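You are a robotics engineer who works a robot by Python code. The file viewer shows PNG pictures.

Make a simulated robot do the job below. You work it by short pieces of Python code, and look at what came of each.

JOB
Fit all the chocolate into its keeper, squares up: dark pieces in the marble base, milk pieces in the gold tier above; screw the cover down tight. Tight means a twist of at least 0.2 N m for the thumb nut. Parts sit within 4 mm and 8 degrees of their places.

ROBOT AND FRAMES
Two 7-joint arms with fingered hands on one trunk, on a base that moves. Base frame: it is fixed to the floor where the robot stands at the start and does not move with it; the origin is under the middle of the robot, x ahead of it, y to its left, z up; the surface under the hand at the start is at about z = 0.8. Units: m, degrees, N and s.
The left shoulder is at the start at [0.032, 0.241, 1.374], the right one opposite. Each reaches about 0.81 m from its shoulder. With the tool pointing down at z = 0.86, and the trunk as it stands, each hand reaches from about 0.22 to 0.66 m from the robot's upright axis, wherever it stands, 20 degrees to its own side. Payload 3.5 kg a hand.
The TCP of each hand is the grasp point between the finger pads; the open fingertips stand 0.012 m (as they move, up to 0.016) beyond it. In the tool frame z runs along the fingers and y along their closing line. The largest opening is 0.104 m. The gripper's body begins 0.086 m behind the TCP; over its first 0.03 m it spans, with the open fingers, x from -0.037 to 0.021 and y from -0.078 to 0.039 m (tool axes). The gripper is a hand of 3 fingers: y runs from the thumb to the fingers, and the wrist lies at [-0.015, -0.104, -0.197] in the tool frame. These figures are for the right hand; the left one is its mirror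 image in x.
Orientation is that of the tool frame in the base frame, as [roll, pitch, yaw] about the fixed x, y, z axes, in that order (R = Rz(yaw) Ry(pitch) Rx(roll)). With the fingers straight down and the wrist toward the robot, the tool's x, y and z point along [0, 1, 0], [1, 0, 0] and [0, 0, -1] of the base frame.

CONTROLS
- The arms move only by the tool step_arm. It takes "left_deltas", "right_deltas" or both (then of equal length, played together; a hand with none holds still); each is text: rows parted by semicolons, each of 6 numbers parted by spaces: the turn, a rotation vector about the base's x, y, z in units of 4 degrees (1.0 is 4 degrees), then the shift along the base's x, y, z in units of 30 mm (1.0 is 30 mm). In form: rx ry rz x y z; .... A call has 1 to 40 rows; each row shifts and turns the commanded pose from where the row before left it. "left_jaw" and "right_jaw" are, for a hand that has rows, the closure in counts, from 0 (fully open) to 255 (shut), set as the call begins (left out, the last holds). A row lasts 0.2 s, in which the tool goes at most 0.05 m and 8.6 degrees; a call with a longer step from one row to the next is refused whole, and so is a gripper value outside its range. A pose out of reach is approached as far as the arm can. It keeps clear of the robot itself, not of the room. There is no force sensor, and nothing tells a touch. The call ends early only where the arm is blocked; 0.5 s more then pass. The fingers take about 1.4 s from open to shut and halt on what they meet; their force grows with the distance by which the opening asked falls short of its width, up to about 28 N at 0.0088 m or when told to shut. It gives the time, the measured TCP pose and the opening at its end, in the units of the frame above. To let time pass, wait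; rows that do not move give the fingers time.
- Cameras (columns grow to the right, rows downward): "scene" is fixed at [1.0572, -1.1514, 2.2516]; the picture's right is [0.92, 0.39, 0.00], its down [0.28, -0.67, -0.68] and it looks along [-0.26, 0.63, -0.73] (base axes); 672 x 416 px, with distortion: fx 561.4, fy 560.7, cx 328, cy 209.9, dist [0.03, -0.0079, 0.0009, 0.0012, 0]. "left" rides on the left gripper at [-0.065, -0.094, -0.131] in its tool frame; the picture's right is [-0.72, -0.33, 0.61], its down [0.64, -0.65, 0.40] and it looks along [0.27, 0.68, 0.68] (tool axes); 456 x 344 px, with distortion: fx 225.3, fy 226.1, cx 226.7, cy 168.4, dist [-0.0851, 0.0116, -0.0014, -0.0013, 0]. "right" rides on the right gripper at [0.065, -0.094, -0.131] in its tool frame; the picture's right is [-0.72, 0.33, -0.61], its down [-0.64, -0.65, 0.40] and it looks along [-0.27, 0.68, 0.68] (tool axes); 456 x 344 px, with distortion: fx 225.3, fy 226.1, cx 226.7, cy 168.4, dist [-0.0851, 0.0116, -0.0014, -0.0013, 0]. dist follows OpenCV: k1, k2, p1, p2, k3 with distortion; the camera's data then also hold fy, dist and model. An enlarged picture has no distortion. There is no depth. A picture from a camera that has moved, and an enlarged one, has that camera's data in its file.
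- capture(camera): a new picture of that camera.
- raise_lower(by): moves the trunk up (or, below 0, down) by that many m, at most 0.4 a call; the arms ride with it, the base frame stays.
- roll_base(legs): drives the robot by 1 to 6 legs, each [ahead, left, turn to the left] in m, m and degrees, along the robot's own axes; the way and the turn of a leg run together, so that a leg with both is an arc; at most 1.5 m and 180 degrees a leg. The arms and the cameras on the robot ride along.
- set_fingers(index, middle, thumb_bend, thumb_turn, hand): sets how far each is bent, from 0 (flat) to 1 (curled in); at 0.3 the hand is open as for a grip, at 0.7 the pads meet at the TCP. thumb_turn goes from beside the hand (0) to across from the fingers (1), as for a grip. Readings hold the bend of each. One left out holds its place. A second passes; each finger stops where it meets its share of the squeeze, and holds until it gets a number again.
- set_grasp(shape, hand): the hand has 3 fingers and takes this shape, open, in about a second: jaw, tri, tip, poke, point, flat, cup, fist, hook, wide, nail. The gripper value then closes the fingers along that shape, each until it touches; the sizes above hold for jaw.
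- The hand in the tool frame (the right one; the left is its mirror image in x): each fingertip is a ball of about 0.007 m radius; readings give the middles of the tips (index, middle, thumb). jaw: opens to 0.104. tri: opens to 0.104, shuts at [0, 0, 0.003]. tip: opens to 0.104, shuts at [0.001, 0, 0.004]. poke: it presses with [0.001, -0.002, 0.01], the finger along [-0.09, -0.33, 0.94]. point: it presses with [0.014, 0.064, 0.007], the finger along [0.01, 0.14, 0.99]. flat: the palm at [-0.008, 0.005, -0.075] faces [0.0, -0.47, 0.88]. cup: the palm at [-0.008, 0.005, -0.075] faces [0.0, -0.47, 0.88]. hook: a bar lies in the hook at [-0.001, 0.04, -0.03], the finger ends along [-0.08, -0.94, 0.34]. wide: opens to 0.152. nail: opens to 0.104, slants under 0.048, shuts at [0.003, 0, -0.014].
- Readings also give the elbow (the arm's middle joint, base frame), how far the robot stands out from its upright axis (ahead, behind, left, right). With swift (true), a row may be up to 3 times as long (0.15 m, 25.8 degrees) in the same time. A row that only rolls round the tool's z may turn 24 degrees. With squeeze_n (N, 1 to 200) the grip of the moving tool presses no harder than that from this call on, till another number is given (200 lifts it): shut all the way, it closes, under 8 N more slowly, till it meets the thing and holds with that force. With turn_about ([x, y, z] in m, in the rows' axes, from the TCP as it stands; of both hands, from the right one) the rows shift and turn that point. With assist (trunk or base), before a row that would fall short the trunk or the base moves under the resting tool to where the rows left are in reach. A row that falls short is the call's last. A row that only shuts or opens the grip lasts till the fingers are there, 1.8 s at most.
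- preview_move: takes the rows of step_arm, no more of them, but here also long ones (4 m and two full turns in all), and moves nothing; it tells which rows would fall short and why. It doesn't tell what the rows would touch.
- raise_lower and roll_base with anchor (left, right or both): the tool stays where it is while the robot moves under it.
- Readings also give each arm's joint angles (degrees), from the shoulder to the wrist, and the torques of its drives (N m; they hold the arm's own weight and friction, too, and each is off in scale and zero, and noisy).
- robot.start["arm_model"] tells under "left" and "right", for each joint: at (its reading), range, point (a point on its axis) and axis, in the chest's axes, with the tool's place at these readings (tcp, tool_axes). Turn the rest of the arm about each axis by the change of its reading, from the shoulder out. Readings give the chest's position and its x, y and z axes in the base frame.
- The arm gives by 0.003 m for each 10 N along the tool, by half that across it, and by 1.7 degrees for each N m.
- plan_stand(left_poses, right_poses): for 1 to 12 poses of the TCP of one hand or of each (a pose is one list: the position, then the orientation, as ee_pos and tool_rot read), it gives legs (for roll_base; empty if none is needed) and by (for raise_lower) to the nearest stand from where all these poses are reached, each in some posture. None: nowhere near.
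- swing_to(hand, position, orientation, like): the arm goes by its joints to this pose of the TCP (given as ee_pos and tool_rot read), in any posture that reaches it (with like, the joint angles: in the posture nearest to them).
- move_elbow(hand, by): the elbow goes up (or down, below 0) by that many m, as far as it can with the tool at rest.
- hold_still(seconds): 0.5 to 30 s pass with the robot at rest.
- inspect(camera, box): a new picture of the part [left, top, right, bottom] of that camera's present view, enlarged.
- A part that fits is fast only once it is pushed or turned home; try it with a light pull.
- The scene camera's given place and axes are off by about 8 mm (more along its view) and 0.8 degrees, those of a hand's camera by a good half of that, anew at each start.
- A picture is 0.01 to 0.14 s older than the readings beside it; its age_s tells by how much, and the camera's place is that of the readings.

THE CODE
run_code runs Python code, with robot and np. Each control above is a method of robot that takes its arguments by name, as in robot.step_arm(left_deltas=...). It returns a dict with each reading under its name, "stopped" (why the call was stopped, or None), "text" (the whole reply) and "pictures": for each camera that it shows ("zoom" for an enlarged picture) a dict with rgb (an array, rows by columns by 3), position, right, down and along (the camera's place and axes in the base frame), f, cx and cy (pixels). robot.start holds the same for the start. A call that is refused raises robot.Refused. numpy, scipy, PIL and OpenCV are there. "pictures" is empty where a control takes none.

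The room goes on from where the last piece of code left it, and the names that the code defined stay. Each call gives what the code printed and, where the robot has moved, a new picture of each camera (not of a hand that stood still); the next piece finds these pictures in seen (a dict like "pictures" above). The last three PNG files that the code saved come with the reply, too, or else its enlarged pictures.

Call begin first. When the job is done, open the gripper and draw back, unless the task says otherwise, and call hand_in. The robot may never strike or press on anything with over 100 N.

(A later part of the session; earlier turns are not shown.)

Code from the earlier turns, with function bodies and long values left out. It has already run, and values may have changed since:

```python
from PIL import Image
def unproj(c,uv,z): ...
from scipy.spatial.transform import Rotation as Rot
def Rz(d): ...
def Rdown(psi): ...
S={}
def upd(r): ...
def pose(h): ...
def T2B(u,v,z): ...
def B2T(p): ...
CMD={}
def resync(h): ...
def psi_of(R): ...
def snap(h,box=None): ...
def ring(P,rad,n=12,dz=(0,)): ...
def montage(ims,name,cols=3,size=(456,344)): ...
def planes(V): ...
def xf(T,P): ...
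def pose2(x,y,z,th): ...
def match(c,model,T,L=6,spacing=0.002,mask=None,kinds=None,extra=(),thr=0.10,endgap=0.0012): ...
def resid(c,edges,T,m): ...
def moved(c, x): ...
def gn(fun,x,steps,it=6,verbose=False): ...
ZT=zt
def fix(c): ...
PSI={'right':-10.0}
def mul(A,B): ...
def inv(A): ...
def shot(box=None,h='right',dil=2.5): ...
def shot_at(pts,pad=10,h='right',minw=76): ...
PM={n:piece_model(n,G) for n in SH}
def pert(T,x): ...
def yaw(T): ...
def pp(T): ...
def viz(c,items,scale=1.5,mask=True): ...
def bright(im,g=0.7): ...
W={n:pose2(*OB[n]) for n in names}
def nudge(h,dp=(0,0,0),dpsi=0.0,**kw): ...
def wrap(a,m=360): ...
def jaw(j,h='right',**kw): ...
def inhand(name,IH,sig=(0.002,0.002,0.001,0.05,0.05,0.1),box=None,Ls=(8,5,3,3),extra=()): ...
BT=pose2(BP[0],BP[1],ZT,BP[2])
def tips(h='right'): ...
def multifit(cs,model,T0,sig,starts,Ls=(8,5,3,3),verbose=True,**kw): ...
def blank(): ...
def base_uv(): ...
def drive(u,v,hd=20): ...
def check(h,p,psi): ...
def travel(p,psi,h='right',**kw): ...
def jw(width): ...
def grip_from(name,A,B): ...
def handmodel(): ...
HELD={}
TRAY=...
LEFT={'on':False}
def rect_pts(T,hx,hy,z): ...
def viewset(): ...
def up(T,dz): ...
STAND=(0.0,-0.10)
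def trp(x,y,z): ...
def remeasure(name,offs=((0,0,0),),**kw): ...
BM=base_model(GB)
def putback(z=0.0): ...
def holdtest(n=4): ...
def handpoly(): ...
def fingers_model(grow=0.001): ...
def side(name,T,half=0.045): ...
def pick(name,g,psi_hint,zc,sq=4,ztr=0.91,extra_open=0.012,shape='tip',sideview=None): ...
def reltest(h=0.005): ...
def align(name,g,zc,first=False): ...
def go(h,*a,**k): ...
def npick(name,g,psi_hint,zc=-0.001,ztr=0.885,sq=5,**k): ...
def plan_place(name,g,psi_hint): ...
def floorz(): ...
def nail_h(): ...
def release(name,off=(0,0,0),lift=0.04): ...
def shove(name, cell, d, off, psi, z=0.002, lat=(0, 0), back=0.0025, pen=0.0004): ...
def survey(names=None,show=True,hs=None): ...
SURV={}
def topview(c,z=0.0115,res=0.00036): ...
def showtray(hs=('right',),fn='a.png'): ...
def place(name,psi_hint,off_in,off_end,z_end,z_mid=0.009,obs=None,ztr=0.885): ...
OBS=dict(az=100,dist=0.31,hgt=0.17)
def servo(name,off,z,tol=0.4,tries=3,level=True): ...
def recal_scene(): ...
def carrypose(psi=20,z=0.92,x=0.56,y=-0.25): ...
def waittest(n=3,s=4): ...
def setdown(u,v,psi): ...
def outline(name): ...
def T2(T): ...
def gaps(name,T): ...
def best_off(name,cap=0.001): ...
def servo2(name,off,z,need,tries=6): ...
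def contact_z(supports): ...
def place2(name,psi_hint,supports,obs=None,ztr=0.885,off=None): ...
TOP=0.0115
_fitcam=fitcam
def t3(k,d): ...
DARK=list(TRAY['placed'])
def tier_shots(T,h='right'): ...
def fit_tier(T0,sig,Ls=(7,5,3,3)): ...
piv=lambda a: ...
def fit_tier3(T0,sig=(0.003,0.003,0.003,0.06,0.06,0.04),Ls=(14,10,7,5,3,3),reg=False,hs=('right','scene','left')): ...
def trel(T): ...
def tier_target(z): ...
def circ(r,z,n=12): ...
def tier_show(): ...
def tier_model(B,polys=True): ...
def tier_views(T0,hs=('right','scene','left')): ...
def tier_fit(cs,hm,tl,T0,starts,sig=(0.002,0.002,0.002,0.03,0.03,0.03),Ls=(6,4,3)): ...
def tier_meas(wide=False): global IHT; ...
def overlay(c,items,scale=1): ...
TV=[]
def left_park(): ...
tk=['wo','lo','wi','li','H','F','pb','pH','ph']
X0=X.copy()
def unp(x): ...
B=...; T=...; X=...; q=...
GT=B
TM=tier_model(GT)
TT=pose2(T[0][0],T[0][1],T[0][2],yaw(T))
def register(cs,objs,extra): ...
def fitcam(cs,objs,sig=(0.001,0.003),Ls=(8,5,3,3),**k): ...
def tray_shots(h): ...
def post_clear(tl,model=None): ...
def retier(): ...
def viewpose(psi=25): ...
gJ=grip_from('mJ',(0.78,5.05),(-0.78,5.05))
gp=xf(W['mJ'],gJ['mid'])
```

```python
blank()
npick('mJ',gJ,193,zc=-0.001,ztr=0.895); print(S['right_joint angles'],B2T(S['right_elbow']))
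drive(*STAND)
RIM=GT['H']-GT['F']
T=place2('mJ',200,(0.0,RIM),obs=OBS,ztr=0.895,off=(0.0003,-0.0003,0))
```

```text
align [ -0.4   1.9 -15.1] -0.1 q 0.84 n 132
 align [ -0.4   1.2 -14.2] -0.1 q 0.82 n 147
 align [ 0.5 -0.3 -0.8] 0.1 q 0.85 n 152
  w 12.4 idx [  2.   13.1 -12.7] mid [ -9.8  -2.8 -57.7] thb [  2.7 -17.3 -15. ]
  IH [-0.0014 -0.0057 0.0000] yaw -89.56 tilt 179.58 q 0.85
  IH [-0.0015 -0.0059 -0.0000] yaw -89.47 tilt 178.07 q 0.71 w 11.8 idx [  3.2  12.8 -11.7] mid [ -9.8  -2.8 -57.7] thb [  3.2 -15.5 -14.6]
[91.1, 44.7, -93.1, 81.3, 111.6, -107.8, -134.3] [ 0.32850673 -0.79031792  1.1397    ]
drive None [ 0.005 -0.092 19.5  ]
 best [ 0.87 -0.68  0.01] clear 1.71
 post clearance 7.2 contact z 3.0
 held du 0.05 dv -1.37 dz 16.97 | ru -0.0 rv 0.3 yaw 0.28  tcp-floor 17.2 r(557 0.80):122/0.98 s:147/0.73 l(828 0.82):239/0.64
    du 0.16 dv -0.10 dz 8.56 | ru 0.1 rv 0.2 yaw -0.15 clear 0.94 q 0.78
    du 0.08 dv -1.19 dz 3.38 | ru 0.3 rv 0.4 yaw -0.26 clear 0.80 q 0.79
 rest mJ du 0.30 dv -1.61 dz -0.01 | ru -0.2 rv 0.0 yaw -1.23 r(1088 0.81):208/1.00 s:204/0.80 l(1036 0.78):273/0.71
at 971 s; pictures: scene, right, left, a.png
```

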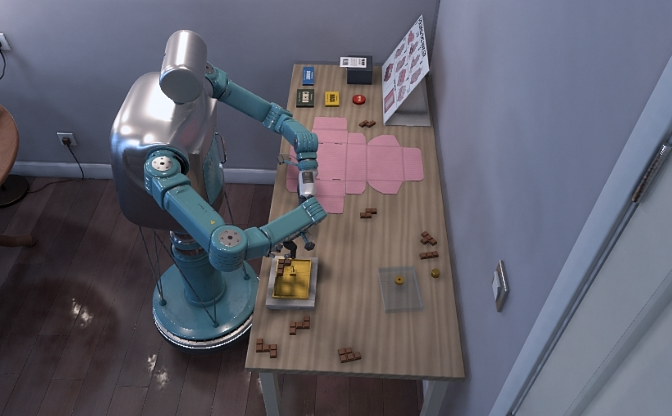

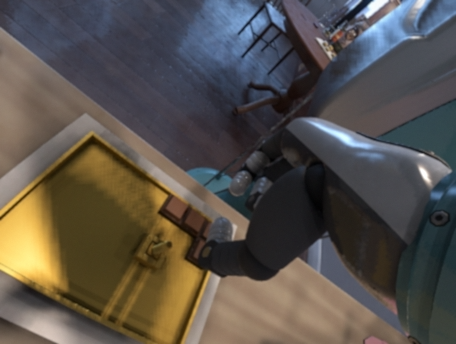

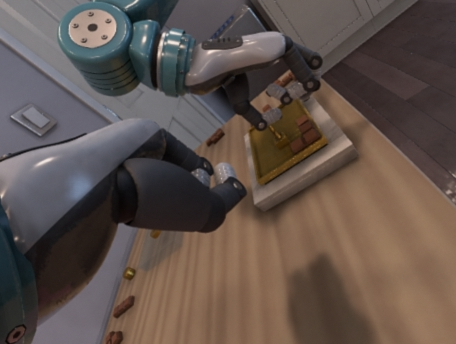

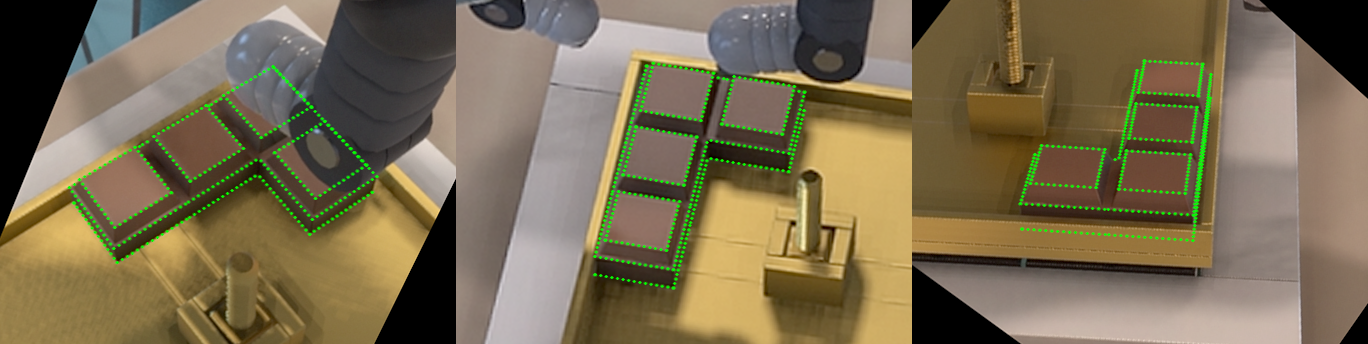

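```python
blank()
nudge('right',[0,0,0.91-CMD['right'][0][2]],step=0.02); travel(trp(0,0,0.085),65)
shove('mJ',(1,5),(1,-1),(-0.0007,0.0007,0),65); SURV['mJ']=(-0.0006,0.0006,0)
viewpose(); retier(); survey(show=False); showtray()
```

```text
push end ball [-24.5  43.3   3.5] aim [-24.5  44.4   2. ] post 16.7
 tier moved
 tier [ 0.19  0.27 29.99  0.    0.   -1.79]
  mJ du -0.55 dv 0.69 dz 0.05 | ru -0.1 rv -0.3 yaw -0.00 r:287/0.75 s:26/0.73 l:272/0.94
at 990 s; pictures: scene, right, a.png
```

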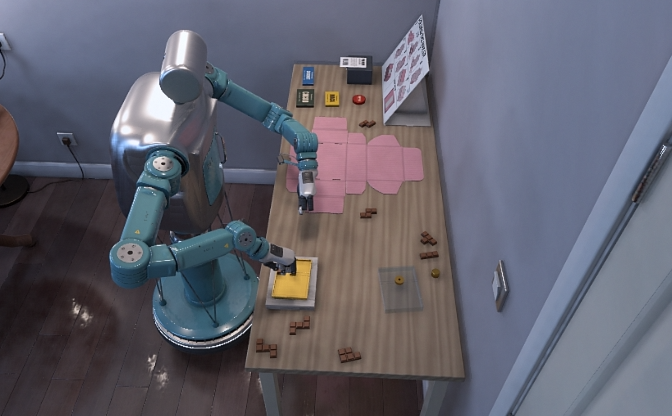

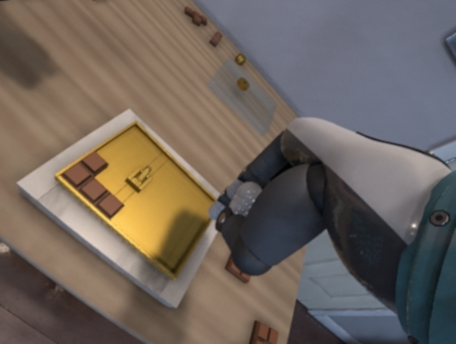

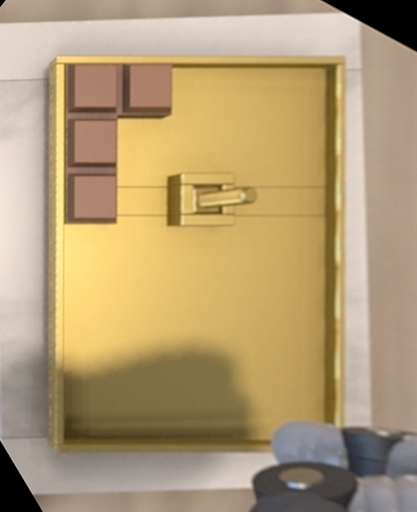

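```python
blank()
TRAY.update(wi=0.0502,li=0.0702)
def carrypose(psi=20,z=0.92,x=0.56,y=-0.25):
    u,v,h=base_uv()
    if CMD['right'][0][2]<z: nudge('right',[0,0,z-CMD['right'][0][2]],step=0.02)
    travel(T2B(u,v,z)+Rz(h)@[x,y,0],psi,step=0.025,ang=6); e=B2T(S['right_elbow'])
    if e[2]<0.97: print(' elbow',e.round(3))
left_park(); carrypose(psi=40); drive(0.15,-0.03,28)
gT=grip_from('mT',(3,4.22),(3,6.78))
npick('mT',gT,57,zc=-0.0012,ztr=0.895)
carrypose(psi=50,z=0.895,x=0.58); drive(*STAND)
T=place2('mT',110,(0.0,RIM),obs=OBS,ztr=0.895,off=(0.0,-0.0003,0))
```

```text
drive None [ 0.144 -0.035 27.9  ]
 align [  4.5  -0.5 -13.8] 0.0 q 0.97 n 243
 align [ -0.6   1.3 -13.5] 0.1 q 0.95 n 249
 align [-1.  -0.1 -2.7] -0.0 q 0.89 n 218
  w 33.8 idx [  2.   23.9 -14. ] mid [ -9.6  -3.  -57. ] thb [  2.7 -26.1 -14.4]
  IH [0.0025 0.0041 -0.0010] yaw 179.29 tilt 179.83 q 0.90
  IH [0.0025 0.0042 -0.0009] yaw 179.10 tilt 179.60 q 0.90 w 33.5 idx [  2.   24.2 -12.8] mid [ -9.6  -3.  -57. ] thb [  2.7 -26.1 -14.4]
drive None [-0.001 -0.103 20.2  ]
 best [-0.28 -0.95  0.01] clear 0.91
 post clearance 9.3 contact z 2.8
 held du 0.50 dv 0.04 dz 16.73 | ru -0.2 rv -0.2 yaw -0.17  tcp-floor 16.4 r(495 0.87):176/0.93 l(1125 0.81):178/0.94
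    du -0.51 dv -1.10 dz 9.03 | ru -0.3 rv -0.3 yaw 0.24 clear 0.63 q 0.84
    du 0.41 dv -0.81 dz 2.17 | ru -0.1 rv -0.4 yaw 0.08 clear 0.22 q 0.85
 rest mT du 0.50 dv -0.70 dz 0.11 | ru -0.4 rv 0.2 yaw -0.06 r(644 0.89):244/0.86 s:69/0.94 l(1282 0.81):233/0.92
at 1028 s; pictures: scene, right, left, a.png
```

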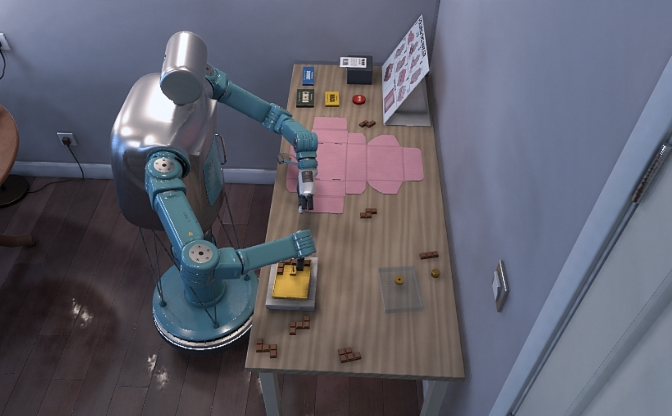

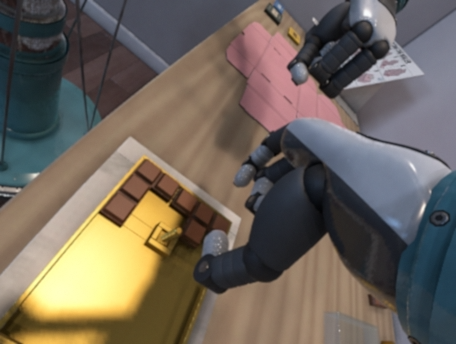

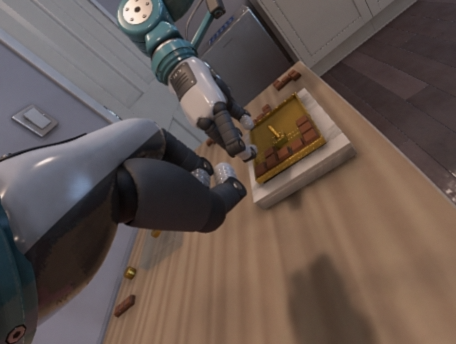

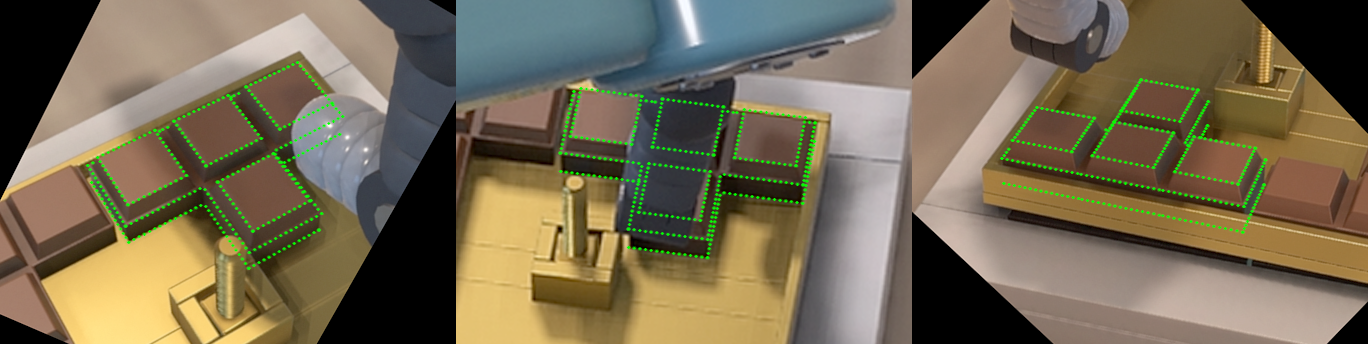

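```python
blank()
shove('mT',(3,5),(0,-1),(0.0005,0.0007,0),110,pen=0.0002); SURV['mT']=(0.0005,0.0006,0)
viewpose(); retier(); survey(show=False)
left_park(); carrypose(psi=60,x=0.50,y=-0.28); drive(0.0,-0.36)
gB=grip_from('mB',(-0.78,3.1),(1.78,3.1)); print(gB,yaw(W['mB'])+gB['dpsi'])
if abs(wrap(yaw(W['mB'])+gB['dpsi']-115))>90: W['mB']=pose2(W['mB'][0][0],W['mB'][0][1],ZT,yaw(W['mB'])+180)
npick('mB',gB,115,zc=-0.0015,ztr=0.80,sq=7)
waittest(4)
```

```text
push end ball [20.1 22.5  2.3] aim [20.4 24.3  2. ] post 9.0
 tier moved
 tier [ 0.29  0.35 29.99  0.   -0.    0.04]
  mJ du -0.54 dv 0.62 dz 0.04 | ru -0.2 rv 0.1 yaw -0.04 r:286/0.74 s:30/0.70 l:272/0.85
  mT du 0.83 dv 0.69 dz -0.06 | ru -0.3 rv -0.0 yaw -0.01 r:288/0.76 s:172/0.95 l:233/0.93
drive None [ 0.005 -0.357 20.   ]
{'mid': array([-0.01796365,  0.00997981,  0.        ]), 'dpsi': np.float64(-89.99999999999999), 'w': np.float64(0.03709661030264718)} -64.30432731580686
 align [  3.    1.4 -13.4] -0.2 q 0.83 n 333
 align [ -0.5  -0.2 -12.8] -0.2 q 0.86 n 324
 align [ 0.1  1.5 -2.4] 0.3 q 0.88 n 326
  w 33.2 idx [  2.6  23.  -12.6] mid [ -9.1  -1.7 -58.6] thb [  1.4 -25.6 -15.1]
  IH [0.0218 0.0089 -0.0008] yaw -1.14 tilt 179.66 q 0.89
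  IH [0.0219 0.0090 -0.0003] yaw 3.09 tilt 174.61 q 0.31 w 32.8 idx [  1.8  24.5 -13.1] mid [ -9.1  -1.7 -58.6] thb [  1.4 -25.6 -15.1]
Traceback (most recent call last):
  File "code86", line 8, in <module>
    npick('mB',gB,115,zc=-0.0015,ztr=0.80,sq=7)
    ~~~~~^^^^^^^^^^^^^^^^^^^^^^^^^^^^^^^^^^^^^^
  File "code52", line 22, in npick
    def npick(name,g,psi_hint,zc=-0.001,ztr=0.885,sq=5,**k): pick(name,g,psi_hint,zc=zc,sq=sq,ztr=ztr,shape='nail',**k)
                                                             ~~~~^^^^^^^^^^^^^^^^^^^^^^^^^^^^^^^^^^^^^^^^^^^^^^^^^^^^^^
  File "code49", line 42, in pick
    if fitobj.q<0.55: raise RuntimeError('hold unsure')
                      ^^^^^^^^^^^^^^^^^^^^^^^^^^^^^^^^^
RuntimeError: hold unsure
at 1060 s; pictures: scene, right, left, a.png
```

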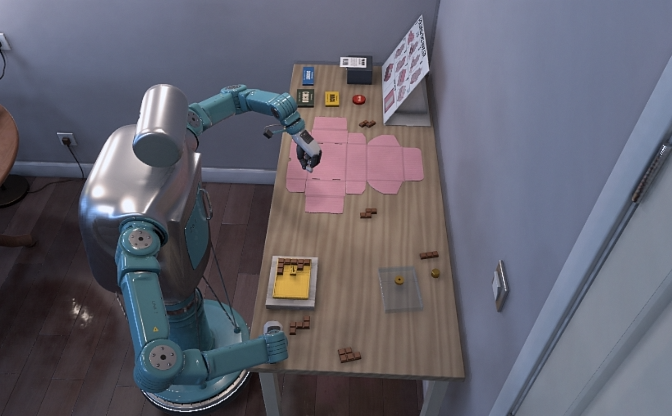

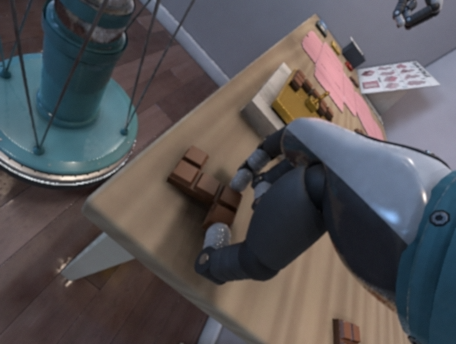

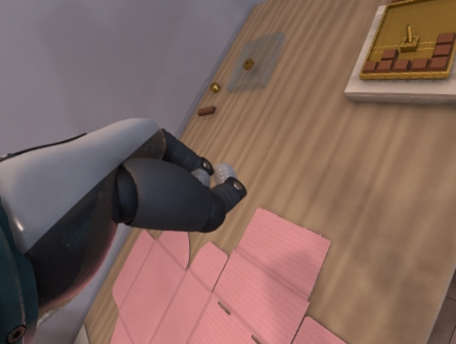

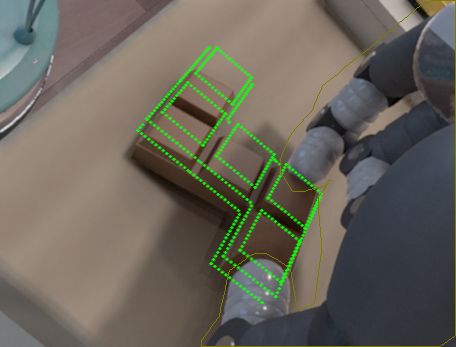

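```python
blank()
nudge('right',[0,0,-0.0145],step=0.004); jaw(jw(0.048)); nudge('right',[0,0,0.03],step=0.01)
gB=grip_from('mB',(2.785,4.77),(0.215,3.785)); print(gB,yaw(W['mB'])+gB['dpsi'])
if abs(wrap(yaw(W['mB'])+gB['dpsi']-136))>90: W['mB']=pose2(W['mB'][0][0],W['mB'][0][1],ZT,yaw(W['mB'])+180)
npick('mB',gB,136,zc=-0.0018,ztr=0.80,sq=5,extra_open=0.0095)
waittest(4)
```

```text
{'mid': array([ 0.00553879, -0.00997981,  0.        ]), 'dpsi': np.float64(110.97025371763971), 'w': np.float64(0.040934734128080054)} -43.22828009398995
 align [ -0.2   3.4 -15.9] 0.2 q 0.80 n 296
 align [ -1.    1.6 -12.2] 0.3 q 0.80 n 283
 align [-0.2  0.2 -0.9] 1.5 q 0.78 n 242
  w 15.0 idx [  2.9  12.5 -14.4] mid [ -9.4  -4.7 -50.2] thb [  2.9 -17.  -15.9]
  IH [0.0054 0.0116 -0.0009] yaw -157.72 tilt 179.83 q 0.25
  IH [0.0061 0.0124 -0.0010] yaw -158.61 tilt 179.15 q 0.19 w 14.4 idx [  2.7  14.3 -13.1] mid [ -8.8  -4.1 -56. ] thb [  3.2 -16.3 -14.9]
Traceback (most recent call last):
  File "code87", line 6, in <module>
    npick('mB',gB,136,zc=-0.0018,ztr=0.80,sq=5,extra_open=0.0095)
    ~~~~~^^^^^^^^^^^^^^^^^^^^^^^^^^^^^^^^^^^^^^^^^^^^^^^^^^^^^^^^
  File "code52", line 22, in npick
    def npick(name,g,psi_hint,zc=-0.001,ztr=0.885,sq=5,**k): pick(name,g,psi_hint,zc=zc,sq=sq,ztr=ztr,shape='nail',**k)
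                                                             ~~~~^^^^^^^^^^^^^^^^^^^^^^^^^^^^^^^^^^^^^^^^^^^^^^^^^^^^^^
  File "code49", line 42, in pick
    if fitobj.q<0.55: raise RuntimeError('hold unsure')
                      ^^^^^^^^^^^^^^^^^^^^^^^^^^^^^^^^^
RuntimeError: hold unsure
at 1072 s; pictures: scene, right, a.png
```

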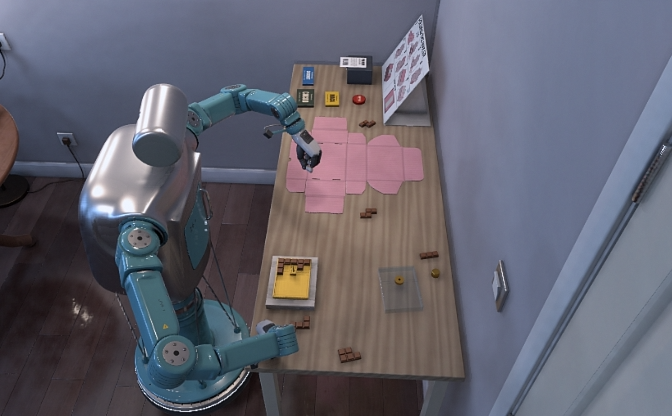

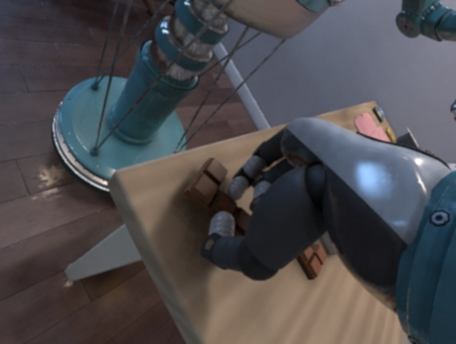

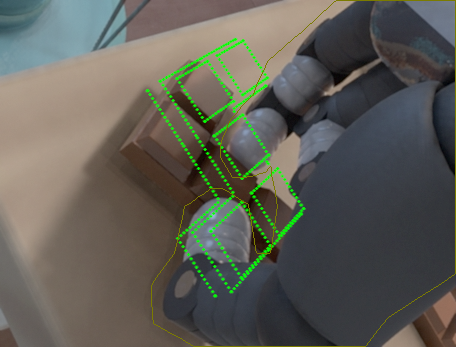

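```python
blank()
nudge('right',[0,0,-0.0145],step=0.004); jaw(jw(0.03)); nudge('right',[0,0,0.04],step=0.01)
def relocate(name,dxy=0.008,angs=(-20,-10,0,10,20)):
    c=shot_at(ring(W[name][0],0.05),4)
    st=[np.r_[dx,dy,0,0,0,np.radians(a)] for dx in (-dxy,0,dxy) for dy in (-dxy,0,dxy) for a in angs]
    T=multifit([c],PM[name],W[name],[0.02,0.02,1e-5,1e-5,1e-5,0.5],st,Ls=(16,9,5),kinds=(0,1)); W[name]=T; print(pp(T),B2T(T[0])); Image.fromarray(bright(viz(c,[(PM[name],T,(0,255,0))],1))).save('a.png')
travel(W['mB'][0]+[0.0,-0.02,0.07],80); relocate('mB')
for w in (0.070,0.066,0.062,0.058,0.054,0.050):
    jaw(jw(w),squeeze_n=200); upd(robot.hold_still(seconds=0.7)); print(w,tips())
```

```text
fit n 163 inl 0.76 d [ 6.13 -5.78 -0.  ] [-0.   0.  18.6] sd [0.11 0.14 0.01]
[0.5758 -0.4838 0.7994] yaw 46.42 tilt 0.00 [ 0.37562164 -0.65157734  0.79939593]
0.07 w 71.3 idx [ 0.1 42.7  3.1] mid [ -9.3  -3.9 -46.6] thb [  0.8 -43.1   2.9]
0.066 w 66.4 idx [-0.4 40.2 -0.4] mid [ -8.9  -3.9 -46.8] thb [ -0.6 -41.7   0.5]
0.062 w 63.0 idx [-0.2 37.7 -1.7] mid [ -8.9  -3.9 -46.8] thb [ -0.6 -38.4  -4.5]
0.058 w 59.5 idx [-0.1 36.9 -5.6] mid [ -8.9  -3.9 -46.8] thb [  0.1 -36.8  -6.6]
0.054 w 55.2 idx [ 0.2 34.2 -8.2] mid [ -8.7  -4.3 -46.8] thb [  0.2 -34.5  -9.1]
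0.05 w 51.1 idx [  0.5  31.6 -11.7] mid [ -9.   -4.7 -46.8] thb [  0.2 -33.4 -11.9]
at 1088 s; pictures: scene, right, a.png
```

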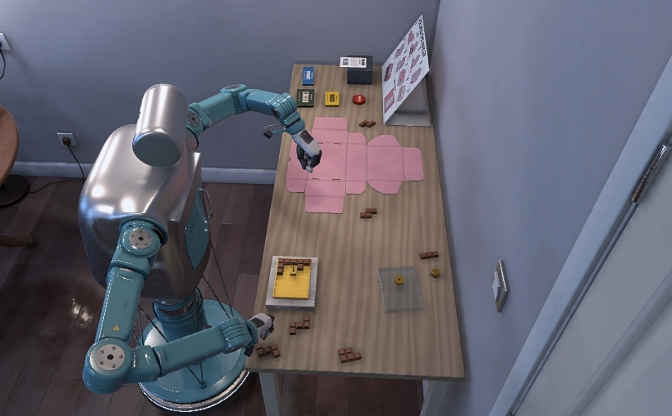

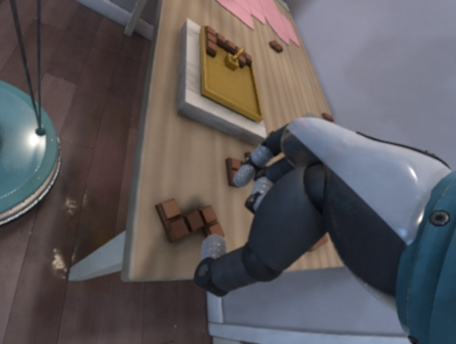

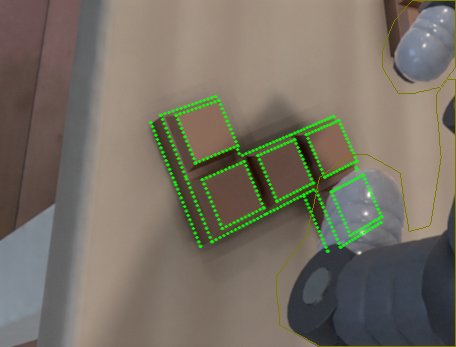

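```python
blank()
gmid=dict(mid=np.zeros(3),dpsi=90,w=0.0171)
npick('mB',gmid,136,zc=-0.0015,ztr=0.895)
carrypose(psi=110,z=0.895,x=0.50,y=-0.26); drive(0.0,-0.04)
setdown(0.48,-0.22,110)
gB=grip_from('mB',(1,5.78),(1,2.22)); print(gB,yaw(W['mB'])+gB['dpsi'])
if abs(wrap(yaw(W['mB'])+gB['dpsi']-20))>90: W['mB']=pose2(W['mB'][0][0],W['mB'][0][1],ZT,yaw(W['mB'])+180)
NOFF=np.array([0.0,-0.0003,0])
npick('mB',gB,20,zc=0.0052,ztr=0.80,sq=5,extra_open=0.0055)
waittest(4); print(tips())
```

```text
align [  4.2   1.6 -15.8] 0.1 q 0.72 n 201
 align [ -1.5   0.1 -13.3] 0.2 q 0.73 n 231
 align [ 0.2  0.5 -2. ] 0.3 q 0.67 n 224
  w 13.7 idx [  3.7  14.5 -12.7] mid [ -9.4  -3.9 -57.1] thb [  3.1 -15.6 -15.1]
  IH [0.0035 -0.0015 -0.0028] yaw 179.96 tilt 178.78 q 0.79
  IH [0.0033 -0.0015 -0.0025] yaw -179.90 tilt 178.64 q 0.77 w 13.1 idx [  3.7  14.5 -12.7] mid [ -9.4  -3.9 -57.1] thb [  3.1 -15.6 -15.1]
drive None [-0.002 -0.042 19.8  ]
 set down mB [0.5241 -0.0460 0.7994] yaw 20.25 tilt 0.00
{'mid': array([0., 0., 0.]), 'dpsi': np.float64(-180.0), 'w': np.float64(0.05705622370211873)} -159.75330792140127
 align [  1.1   2.7 -14.1] 0.5 q 0.93 n 336
 align [ -0.3  -0.2 -12.6] 0.0 q 0.86 n 287
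 align [-0.2 -0.9 -2.1] -0.0 q 0.87 n 244
  w 54.0 idx [ 0.7 31.5 -9.5] mid [ -8.8  -3.4 -56.9] thb [ -0.6 -34.2  -9.3]
  IH [0.0012 -0.0004 0.0052] yaw -89.96 tilt 179.59 q 0.88
  IH [0.0019 -0.0004 0.0051] yaw -87.71 tilt 179.53 q 0.21 w 42.6 idx [  1.1  27.5 -13.4] mid [ -8.6  -4.4 -47.2] thb [  0.9 -29.2 -14.8]
Traceback (most recent call last):
  File "code89", line 10, in <module>
    npick('mB',gB,20,zc=0.0052,ztr=0.80,sq=5,extra_open=0.0055)
    ~~~~~^^^^^^^^^^^^^^^^^^^^^^^^^^^^^^^^^^^^^^^^^^^^^^^^^^^^^^
  File "code52", line 22, in npick
    def npick(name,g,psi_hint,zc=-0.001,ztr=0.885,sq=5,**k): pick(name,g,psi_hint,zc=zc,sq=sq,ztr=ztr,shape='nail',**k)
                                                             ~~~~^^^^^^^^^^^^^^^^^^^^^^^^^^^^^^^^^^^^^^^^^^^^^^^^^^^^^^
  File "code49", line 42, in pick
    if fitobj.q<0.55: raise RuntimeError('hold unsure')
                      ^^^^^^^^^^^^^^^^^^^^^^^^^^^^^^^^^
RuntimeError: hold unsure
at 1121 s; pictures: scene, right, left, a.png
```

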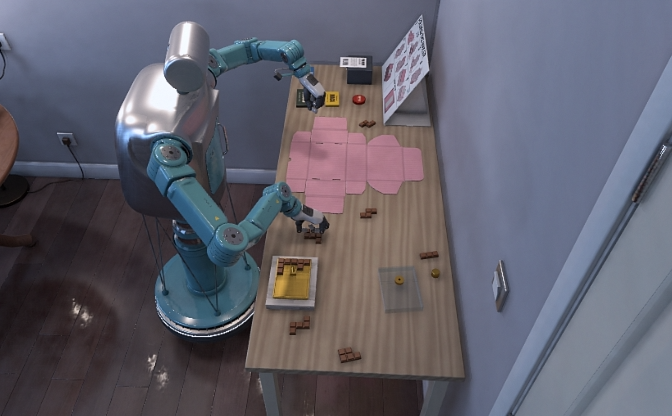

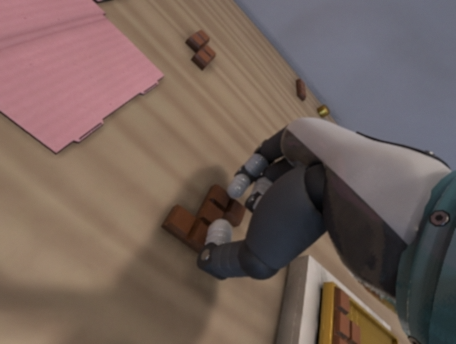

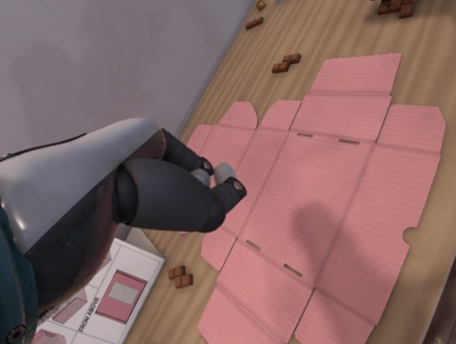

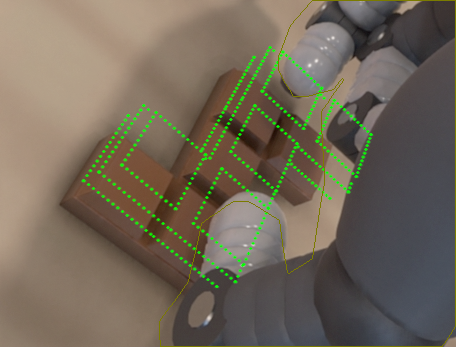

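```python
blank()
NOFF=np.array([0.002,-0.0013,0])
jaw(jw(0.05),squeeze_n=200); nudge('right',[0,0,0.03],step=0.01)
gB=grip_from('mB',(-0.78,3.22),(1.78,3.22)); print(gB,yaw(W['mB'])+gB['dpsi'])
if abs(wrap(yaw(W['mB'])+gB['dpsi']-110))>90: W['mB']=pose2(W['mB'][0][0],W['mB'][0][1],ZT,yaw(W['mB'])+180)
npick('mB',gB,110,zc=-0.003,ztr=0.80,sq=14)
waittest(4); print(tips())
```

```text
{'mid': array([-0.0155685 ,  0.00997981,  0.        ]), 'dpsi': np.float64(-89.99999999999999), 'w': np.float64(0.03709661030264718)} -249.2940874506126
 align [  1.    2.2 -15.8] -0.0 q 0.92 n 333
 align [  0.8   0.7 -11.9] -0.0 q 0.94 n 317
 align [-0.4 -0.7 -2.1] 0.0 q 0.91 n 324
  w 33.6 idx [  2.   24.3 -14.6] mid [ -8.7  -2.9 -59.3] thb [  2.2 -25.9 -14.7]
  IH [0.0184 0.0096 -0.0017] yaw 0.47 tilt 179.81 q 0.93
  IH [0.0184 0.0090 -0.0014] yaw 0.61 tilt 178.04 q 0.88 w 33.4 idx [  2.1  23.  -13.4] mid [ -8.7  -2.9 -59.3] thb [  2.6 -25.4 -14.3]
    [17.8  8.5 -0.9] yaw -1.4 tilt 2.9 q 0.87 w 0.0334
    [18.   9.3 -0.3] yaw 0.1 tilt 4.0 q 0.84 w 0.0328
    [17.9  9.3 -0.1] yaw 0.0 tilt 4.1 q 0.87 w 0.0328
    [17.5  8.5  0.2] yaw -1.8 tilt 4.9 q 0.86 w 0.0328
w 32.8 idx [  1.8  23.7 -13.3] mid [ -8.7  -2.9 -59.3] thb [ -0.9 -26.1 -14.6]
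at 1154 s; pictures: scene, right, a.png
```

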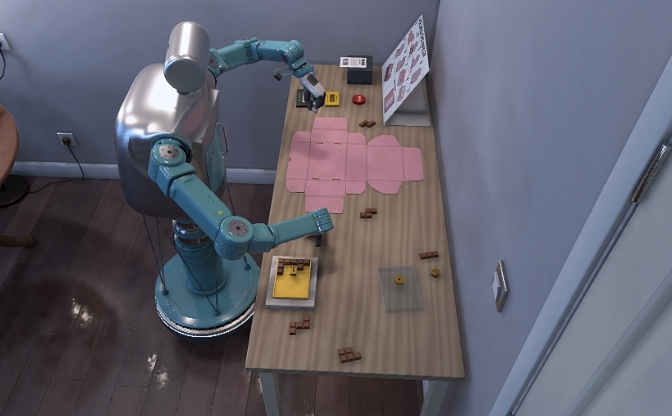

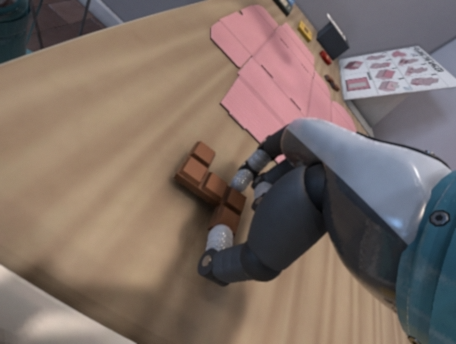

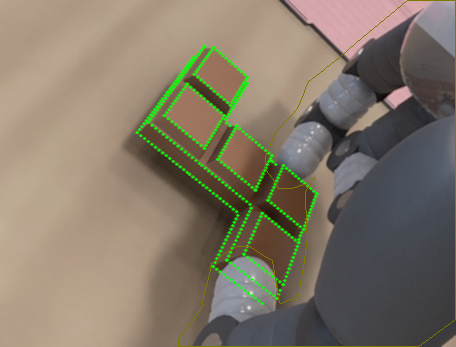

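```python
blank()
putback(0.001)
npick('mB',gB,110,zc=-0.003,ztr=0.895,sq=14)
T=place2('mB',20,(RIM+0.0015,0.0),ztr=0.895)
```

```text
align [ -0.4   4.1 -15.6] -0.2 q 0.92 n 337
 align [  1.2  -1.  -11.9] -0.2 q 0.94 n 314
 align [ 0.2 -0.  -3.2] -0.1 q 0.96 n 315
  w 34.2 idx [  1.9  24.6 -14. ] mid [ -8.6  -2.1 -57.6] thb [  1.2 -25.3 -15.8]
  IH [0.0178 0.0093 -0.0025] yaw -0.59 tilt 179.85 q 0.92
  IH [0.0178 0.0091 -0.0021] yaw -0.20 tilt 178.40 q 0.85 w 34.0 idx [  1.9  24.6 -14. ] mid [ -8.6  -2.1 -57.6] thb [  1.2 -25.3 -15.8]
 best [ 0.12 -0.13  0.52] clear 0.76
 post clearance 4.8 contact z 2.5
 held du -0.53 dv -0.24 dz 16.46 | ru -0.7 rv -0.2 yaw -0.36  tcp-floor 14.9 r(1145 0.91):288/0.85 s:71/0.83
    du 5.73 dv 0.20 dz 8.16 | ru -1.2 rv -0.2 yaw 0.55 clear -4.85 q 0.86
    du -2.64 dv 0.48 dz 10.47 | ru 0.9 rv 0.2 yaw -2.18 clear -3.12 q 0.86
    du -0.48 dv -0.43 dz 7.89 | ru -0.4 rv 0.6 yaw 0.08 clear 0.17 q 0.85
    du -0.33 dv -0.35 dz 8.61 | ru -0.6 rv 0.2 yaw 0.74 clear 0.43 q 0.84
    du -0.30 dv -0.29 dz 3.10 | ru -1.6 rv -0.4 yaw 2.04 clear -0.15 q 0.91
    du -0.00 dv -0.33 dz 3.11 | ru -0.6 rv 0.0 yaw 1.11 clear 0.62 q 0.92
    du 0.22 dv -0.60 dz 2.62 | ru -0.6 rv 0.7 yaw 0.78 clear 0.62 q 0.90
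Traceback (most recent call last):
  File "code91", line 5, in <module>
    T=place2('mB',20,(RIM+0.0015,0.0),ztr=0.895)
  File "code66", line 61, in place2
    if not ok: showviews(HELD['cs'],name,HELD['T']); raise RuntimeError('not settled')
                                                     ^^^^^^^^^^^^^^^^^^^^^^^^^^^^^^^^^
RuntimeError: not settled
at 1179 s; pictures: scene, right, a.png
```

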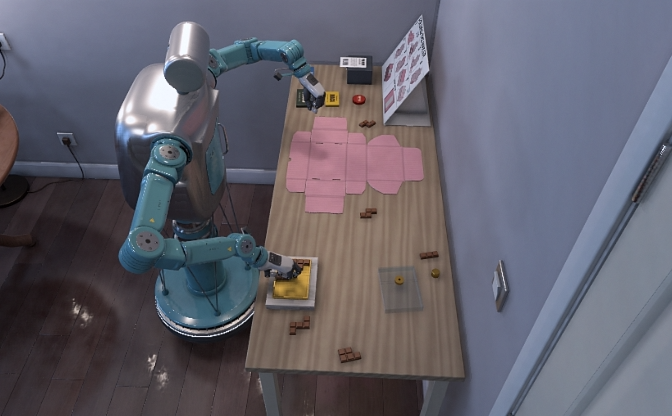

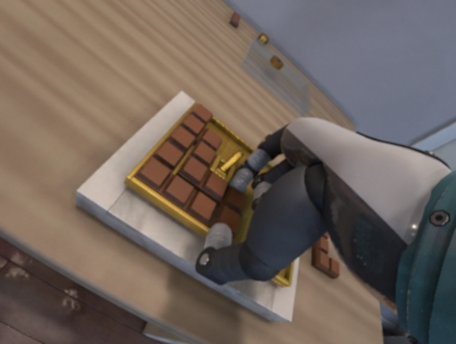

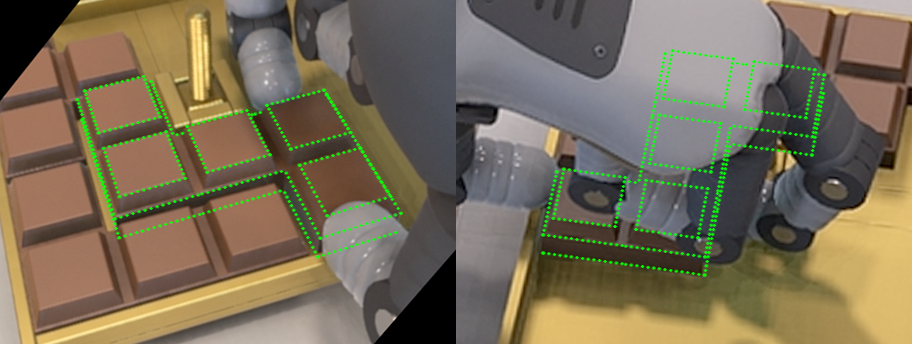

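```python
blank()
print(S['right_joint angles'])
T=release('mB',(0,0,0.5))
viewpose(); retier(); survey(show=False); showtray()
```

```text
[77.9, 92.6, -101.5, 126.9, 36.1, -35.1, 64.2]
 rest mB du 0.19 dv -0.80 dz 0.38 | ru 0.3 rv 0.1 yaw 1.10 r(1275 0.83):288/0.84 s:142/0.91
 tier moved
 tier [-0.37  0.19 29.99  0.   -0.   -0.33]
  mJ du -0.75 dv 0.53 dz 0.76 | ru 0.3 rv -0.5 yaw 0.09 r:286/0.76 s:35/0.46
  mT du 0.73 dv 0.51 dz 0.39 | ru 0.2 rv 0.0 yaw -0.02 r:277/0.83 s:70/0.94
  mB du 0.72 dv -1.01 dz 0.07 | ru -0.3 rv -0.7 yaw 1.10 r:340/0.99 s:152/0.87
at 1185 s; pictures: scene, right, a.png
```

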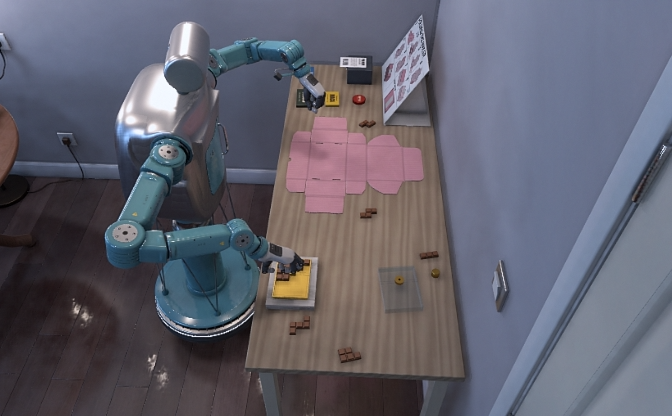

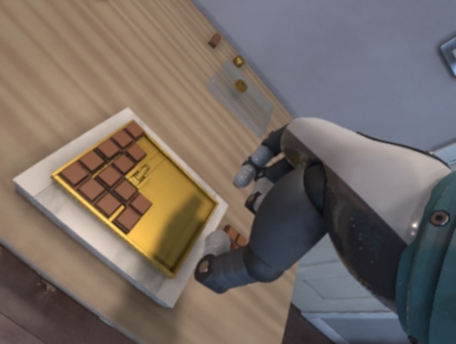

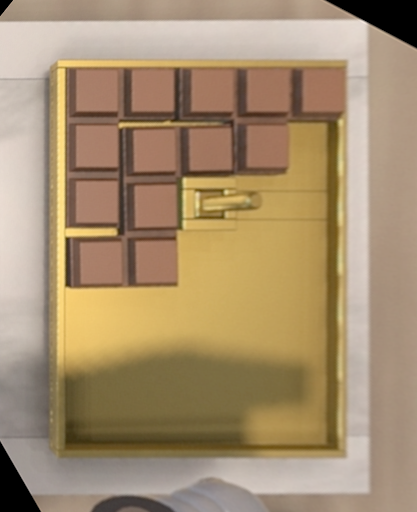

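```python
blank()
shove('mB',(1,3),(0,-1),(0,0.0010,0),75,pen=0.0002,lat=(-0.002,0)); SURV['mB']=(0,0.001,0)
shove('mT',(3,5),(1,0),(-0.0010,0.0006,0),100,pen=0.0002,lat=(0,-0.001),back=0.002); SURV['mT']=(-0.001,0.0006,0); SURV['mB']=(-0.0005,0.001,0)
viewpose(); retier(); survey(show=False)
carrypose(psi=40,z=0.93,x=0.52,y=-0.2); print(S['stands out'],B2T(S['left_elbow']),B2T(S['left_ee_pos']))
drive(0.08,0.10,50)
print(S['stands out'],B2T(S['left_elbow']),B2T(S['left_ee_pos']),B2T(S['right_ee_pos']))
```

```text
push end ball [-20.9 -17.    3.5] aim [-20.5 -15.4   2. ] post 11.6
 push end ball [35.2 38.8  2.9] aim [35.3 39.4  2. ] post 18.0
 tier moved
 tier [-0.35  0.45 29.99  0.   -0.   -0.79]
  mJ du 0.12 dv 0.50 dz 0.41 | ru -0.1 rv -3.3 yaw -0.04 r:287/0.78 s:24/0.92
  mT du -1.27 dv 0.43 dz 0.15 | ru 0.2 rv -0.1 yaw -0.21 r:250/0.67 s:167/0.97
  mB du -0.46 dv 0.88 dz 0.15 | ru -0.1 rv -0.6 yaw 0.47 r:337/0.93 s:134/0.86
[0.567, 0.24, 0.586, 0.542] [0.18570382 0.46577524 1.0811    ] [0.45614775 0.22378411 0.9895    ]
drive None [ 0.081  0.106 49.4  ]
[0.567, 0.24, 0.585, 0.543] [-0.01282424  0.63636357  1.0787    ] [0.34512125 0.56227065 0.9893    ] [0.6301263  0.18515002 0.9295    ]
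at 1214 s; pictures: scene, right, left
```

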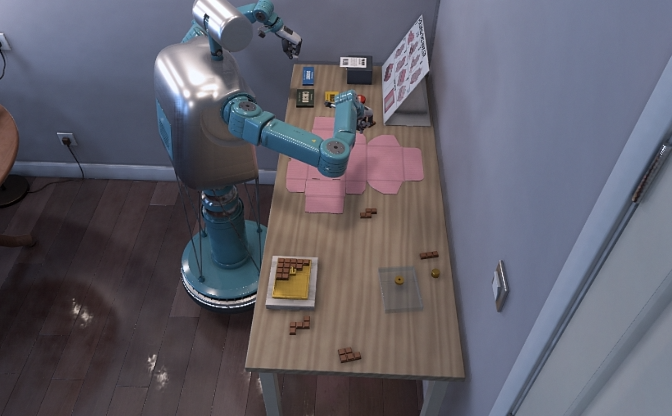

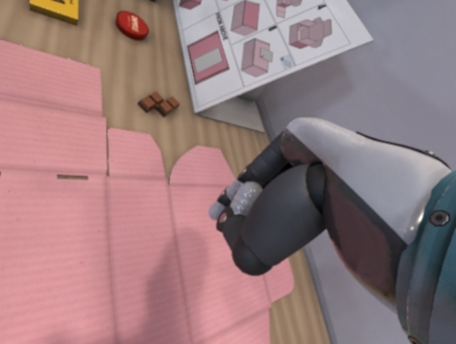

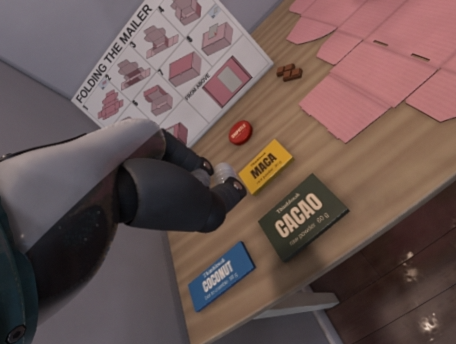

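```python
blank()
c=fix(snap('right')); print('poster corner',B2T(unproj(c,np.array([196.,113]),0.80)).round(3),'along',B2T(unproj(c,np.array([182.,40]),0.80)).round(3))
relocate('mZ',0.006,(-5,5))
gZ=grip_from('mZ',(3.11,2.22),(3.11,4.78)); print(gZ,yaw(W['mZ'])+gZ['dpsi'])
gp=xf(W['mZ'],gZ['mid']); R=Rdown(yaw(W['mZ'])+gZ['dpsi'])
print([B2T(gp+R@np.array(p)).round(3) for p in ([0,0.07,-0.04],[0,0.06,-0.09])])
```

```text
poster corner [0.731 0.394 0.8  ] along [0.733 0.586 0.8  ]
 fit n 204 inl 0.72 d [-1.22  1.99  0.  ] [ 0.  -0.   0.2] sd [0.08 0.09 0.01]
[0.4865 0.5917 0.7994] yaw 63.87 tilt 0.00 [0.65954607 0.38958268 0.79939611]
{'mid': array([-0.00997981,  0.00778425,  0.        ]), 'dpsi': np.float64(1.1671106933359803e-14), 'w': np.float64(0.03709661030264718)} 63.873686846644404
[array([0.697, 0.437, 0.839]), array([0.69 , 0.43 , 0.889])]
at 1214 s; pictures: a.png
```

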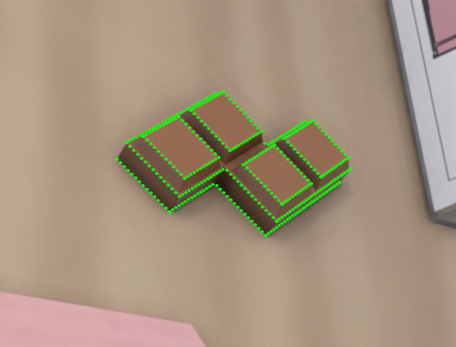

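```python
blank()
npick('mZ',gZ,64,zc=-0.0018,ztr=0.87,sq=8)
carrypose(psi=64,z=0.895,x=0.52,y=-0.22); 
upd(robot.roll_base(legs=[[0,0,-29.5]])); [resync(k) for k in CMD]; PSI['right']=psi_of(CMD['right'][1]); drive(*STAND)
IH,c,T=inhand('mZ',HELD['IH']); HELD['IH']=IH; print(pp(IH))
T=place2('mZ',110,(0.0,TOP),obs=OBS,ztr=0.895)
```

```text
align [  1.5   0.1 -15.8] -0.2 q 0.88 n 262
 align [ -1.   -1.6 -12.4] -0.3 q 0.90 n 218
 align [ 0.8  0.7 -2.6] 0.1 q 0.89 n 169
  w 33.9 idx [  2.7  24.2 -14.4] mid [ -9.   -4.  -58.9] thb [  1.8 -26.  -14.7]
  IH [-0.0059 0.0094 -0.0014] yaw 90.87 tilt 179.68 q 0.98
  IH [-0.0059 0.0093 -0.0017] yaw 90.70 tilt 179.68 q 0.85 w 33.9 idx [  2.7  24.2 -14.4] mid [ -9.   -4.  -58.9] thb [  1.8 -26.  -14.7]
drive None [-0.001 -0.099 19.9  ]
 fit n 127 inl 0.93 d [-0.11 -0.43 -0.12] [-0.31 -1.39  0.63] sd [0.45 0.18 0.51]
[-0.0062 0.0089 -0.0016] yaw 90.07 tilt 178.46
 best [-0.21 -0.55  0.35] clear 0.70
 post clearance 16.9 contact z 7.2
 held du 0.33 dv -0.22 dz 15.61 | ru -0.3 rv -0.3 yaw 0.52  tcp-floor 14.8 r(1147 0.84):124/0.77 l(1770 0.80):188/0.94
    du -0.61 dv -0.07 dz 11.24 | ru 0.7 rv 1.1 yaw -0.86 clear 0.22 q 0.83
    du -0.48 dv 0.19 dz 10.55 | ru 0.4 rv -0.1 yaw 0.27 clear 0.45 q 0.86
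    du -0.49 dv 0.16 dz 8.17 | ru 0.3 rv 0.2 yaw 0.27 clear 0.43 q 0.84
 rest mZ du -0.23 dv -0.60 dz 0.23 | ru -0.3 rv -0.3 yaw -0.39 r(1400 0.86):235/0.83 s:59/0.63 l(1886 0.83):192/0.95
at 1248 s; pictures: scene, right, left, a.png
```

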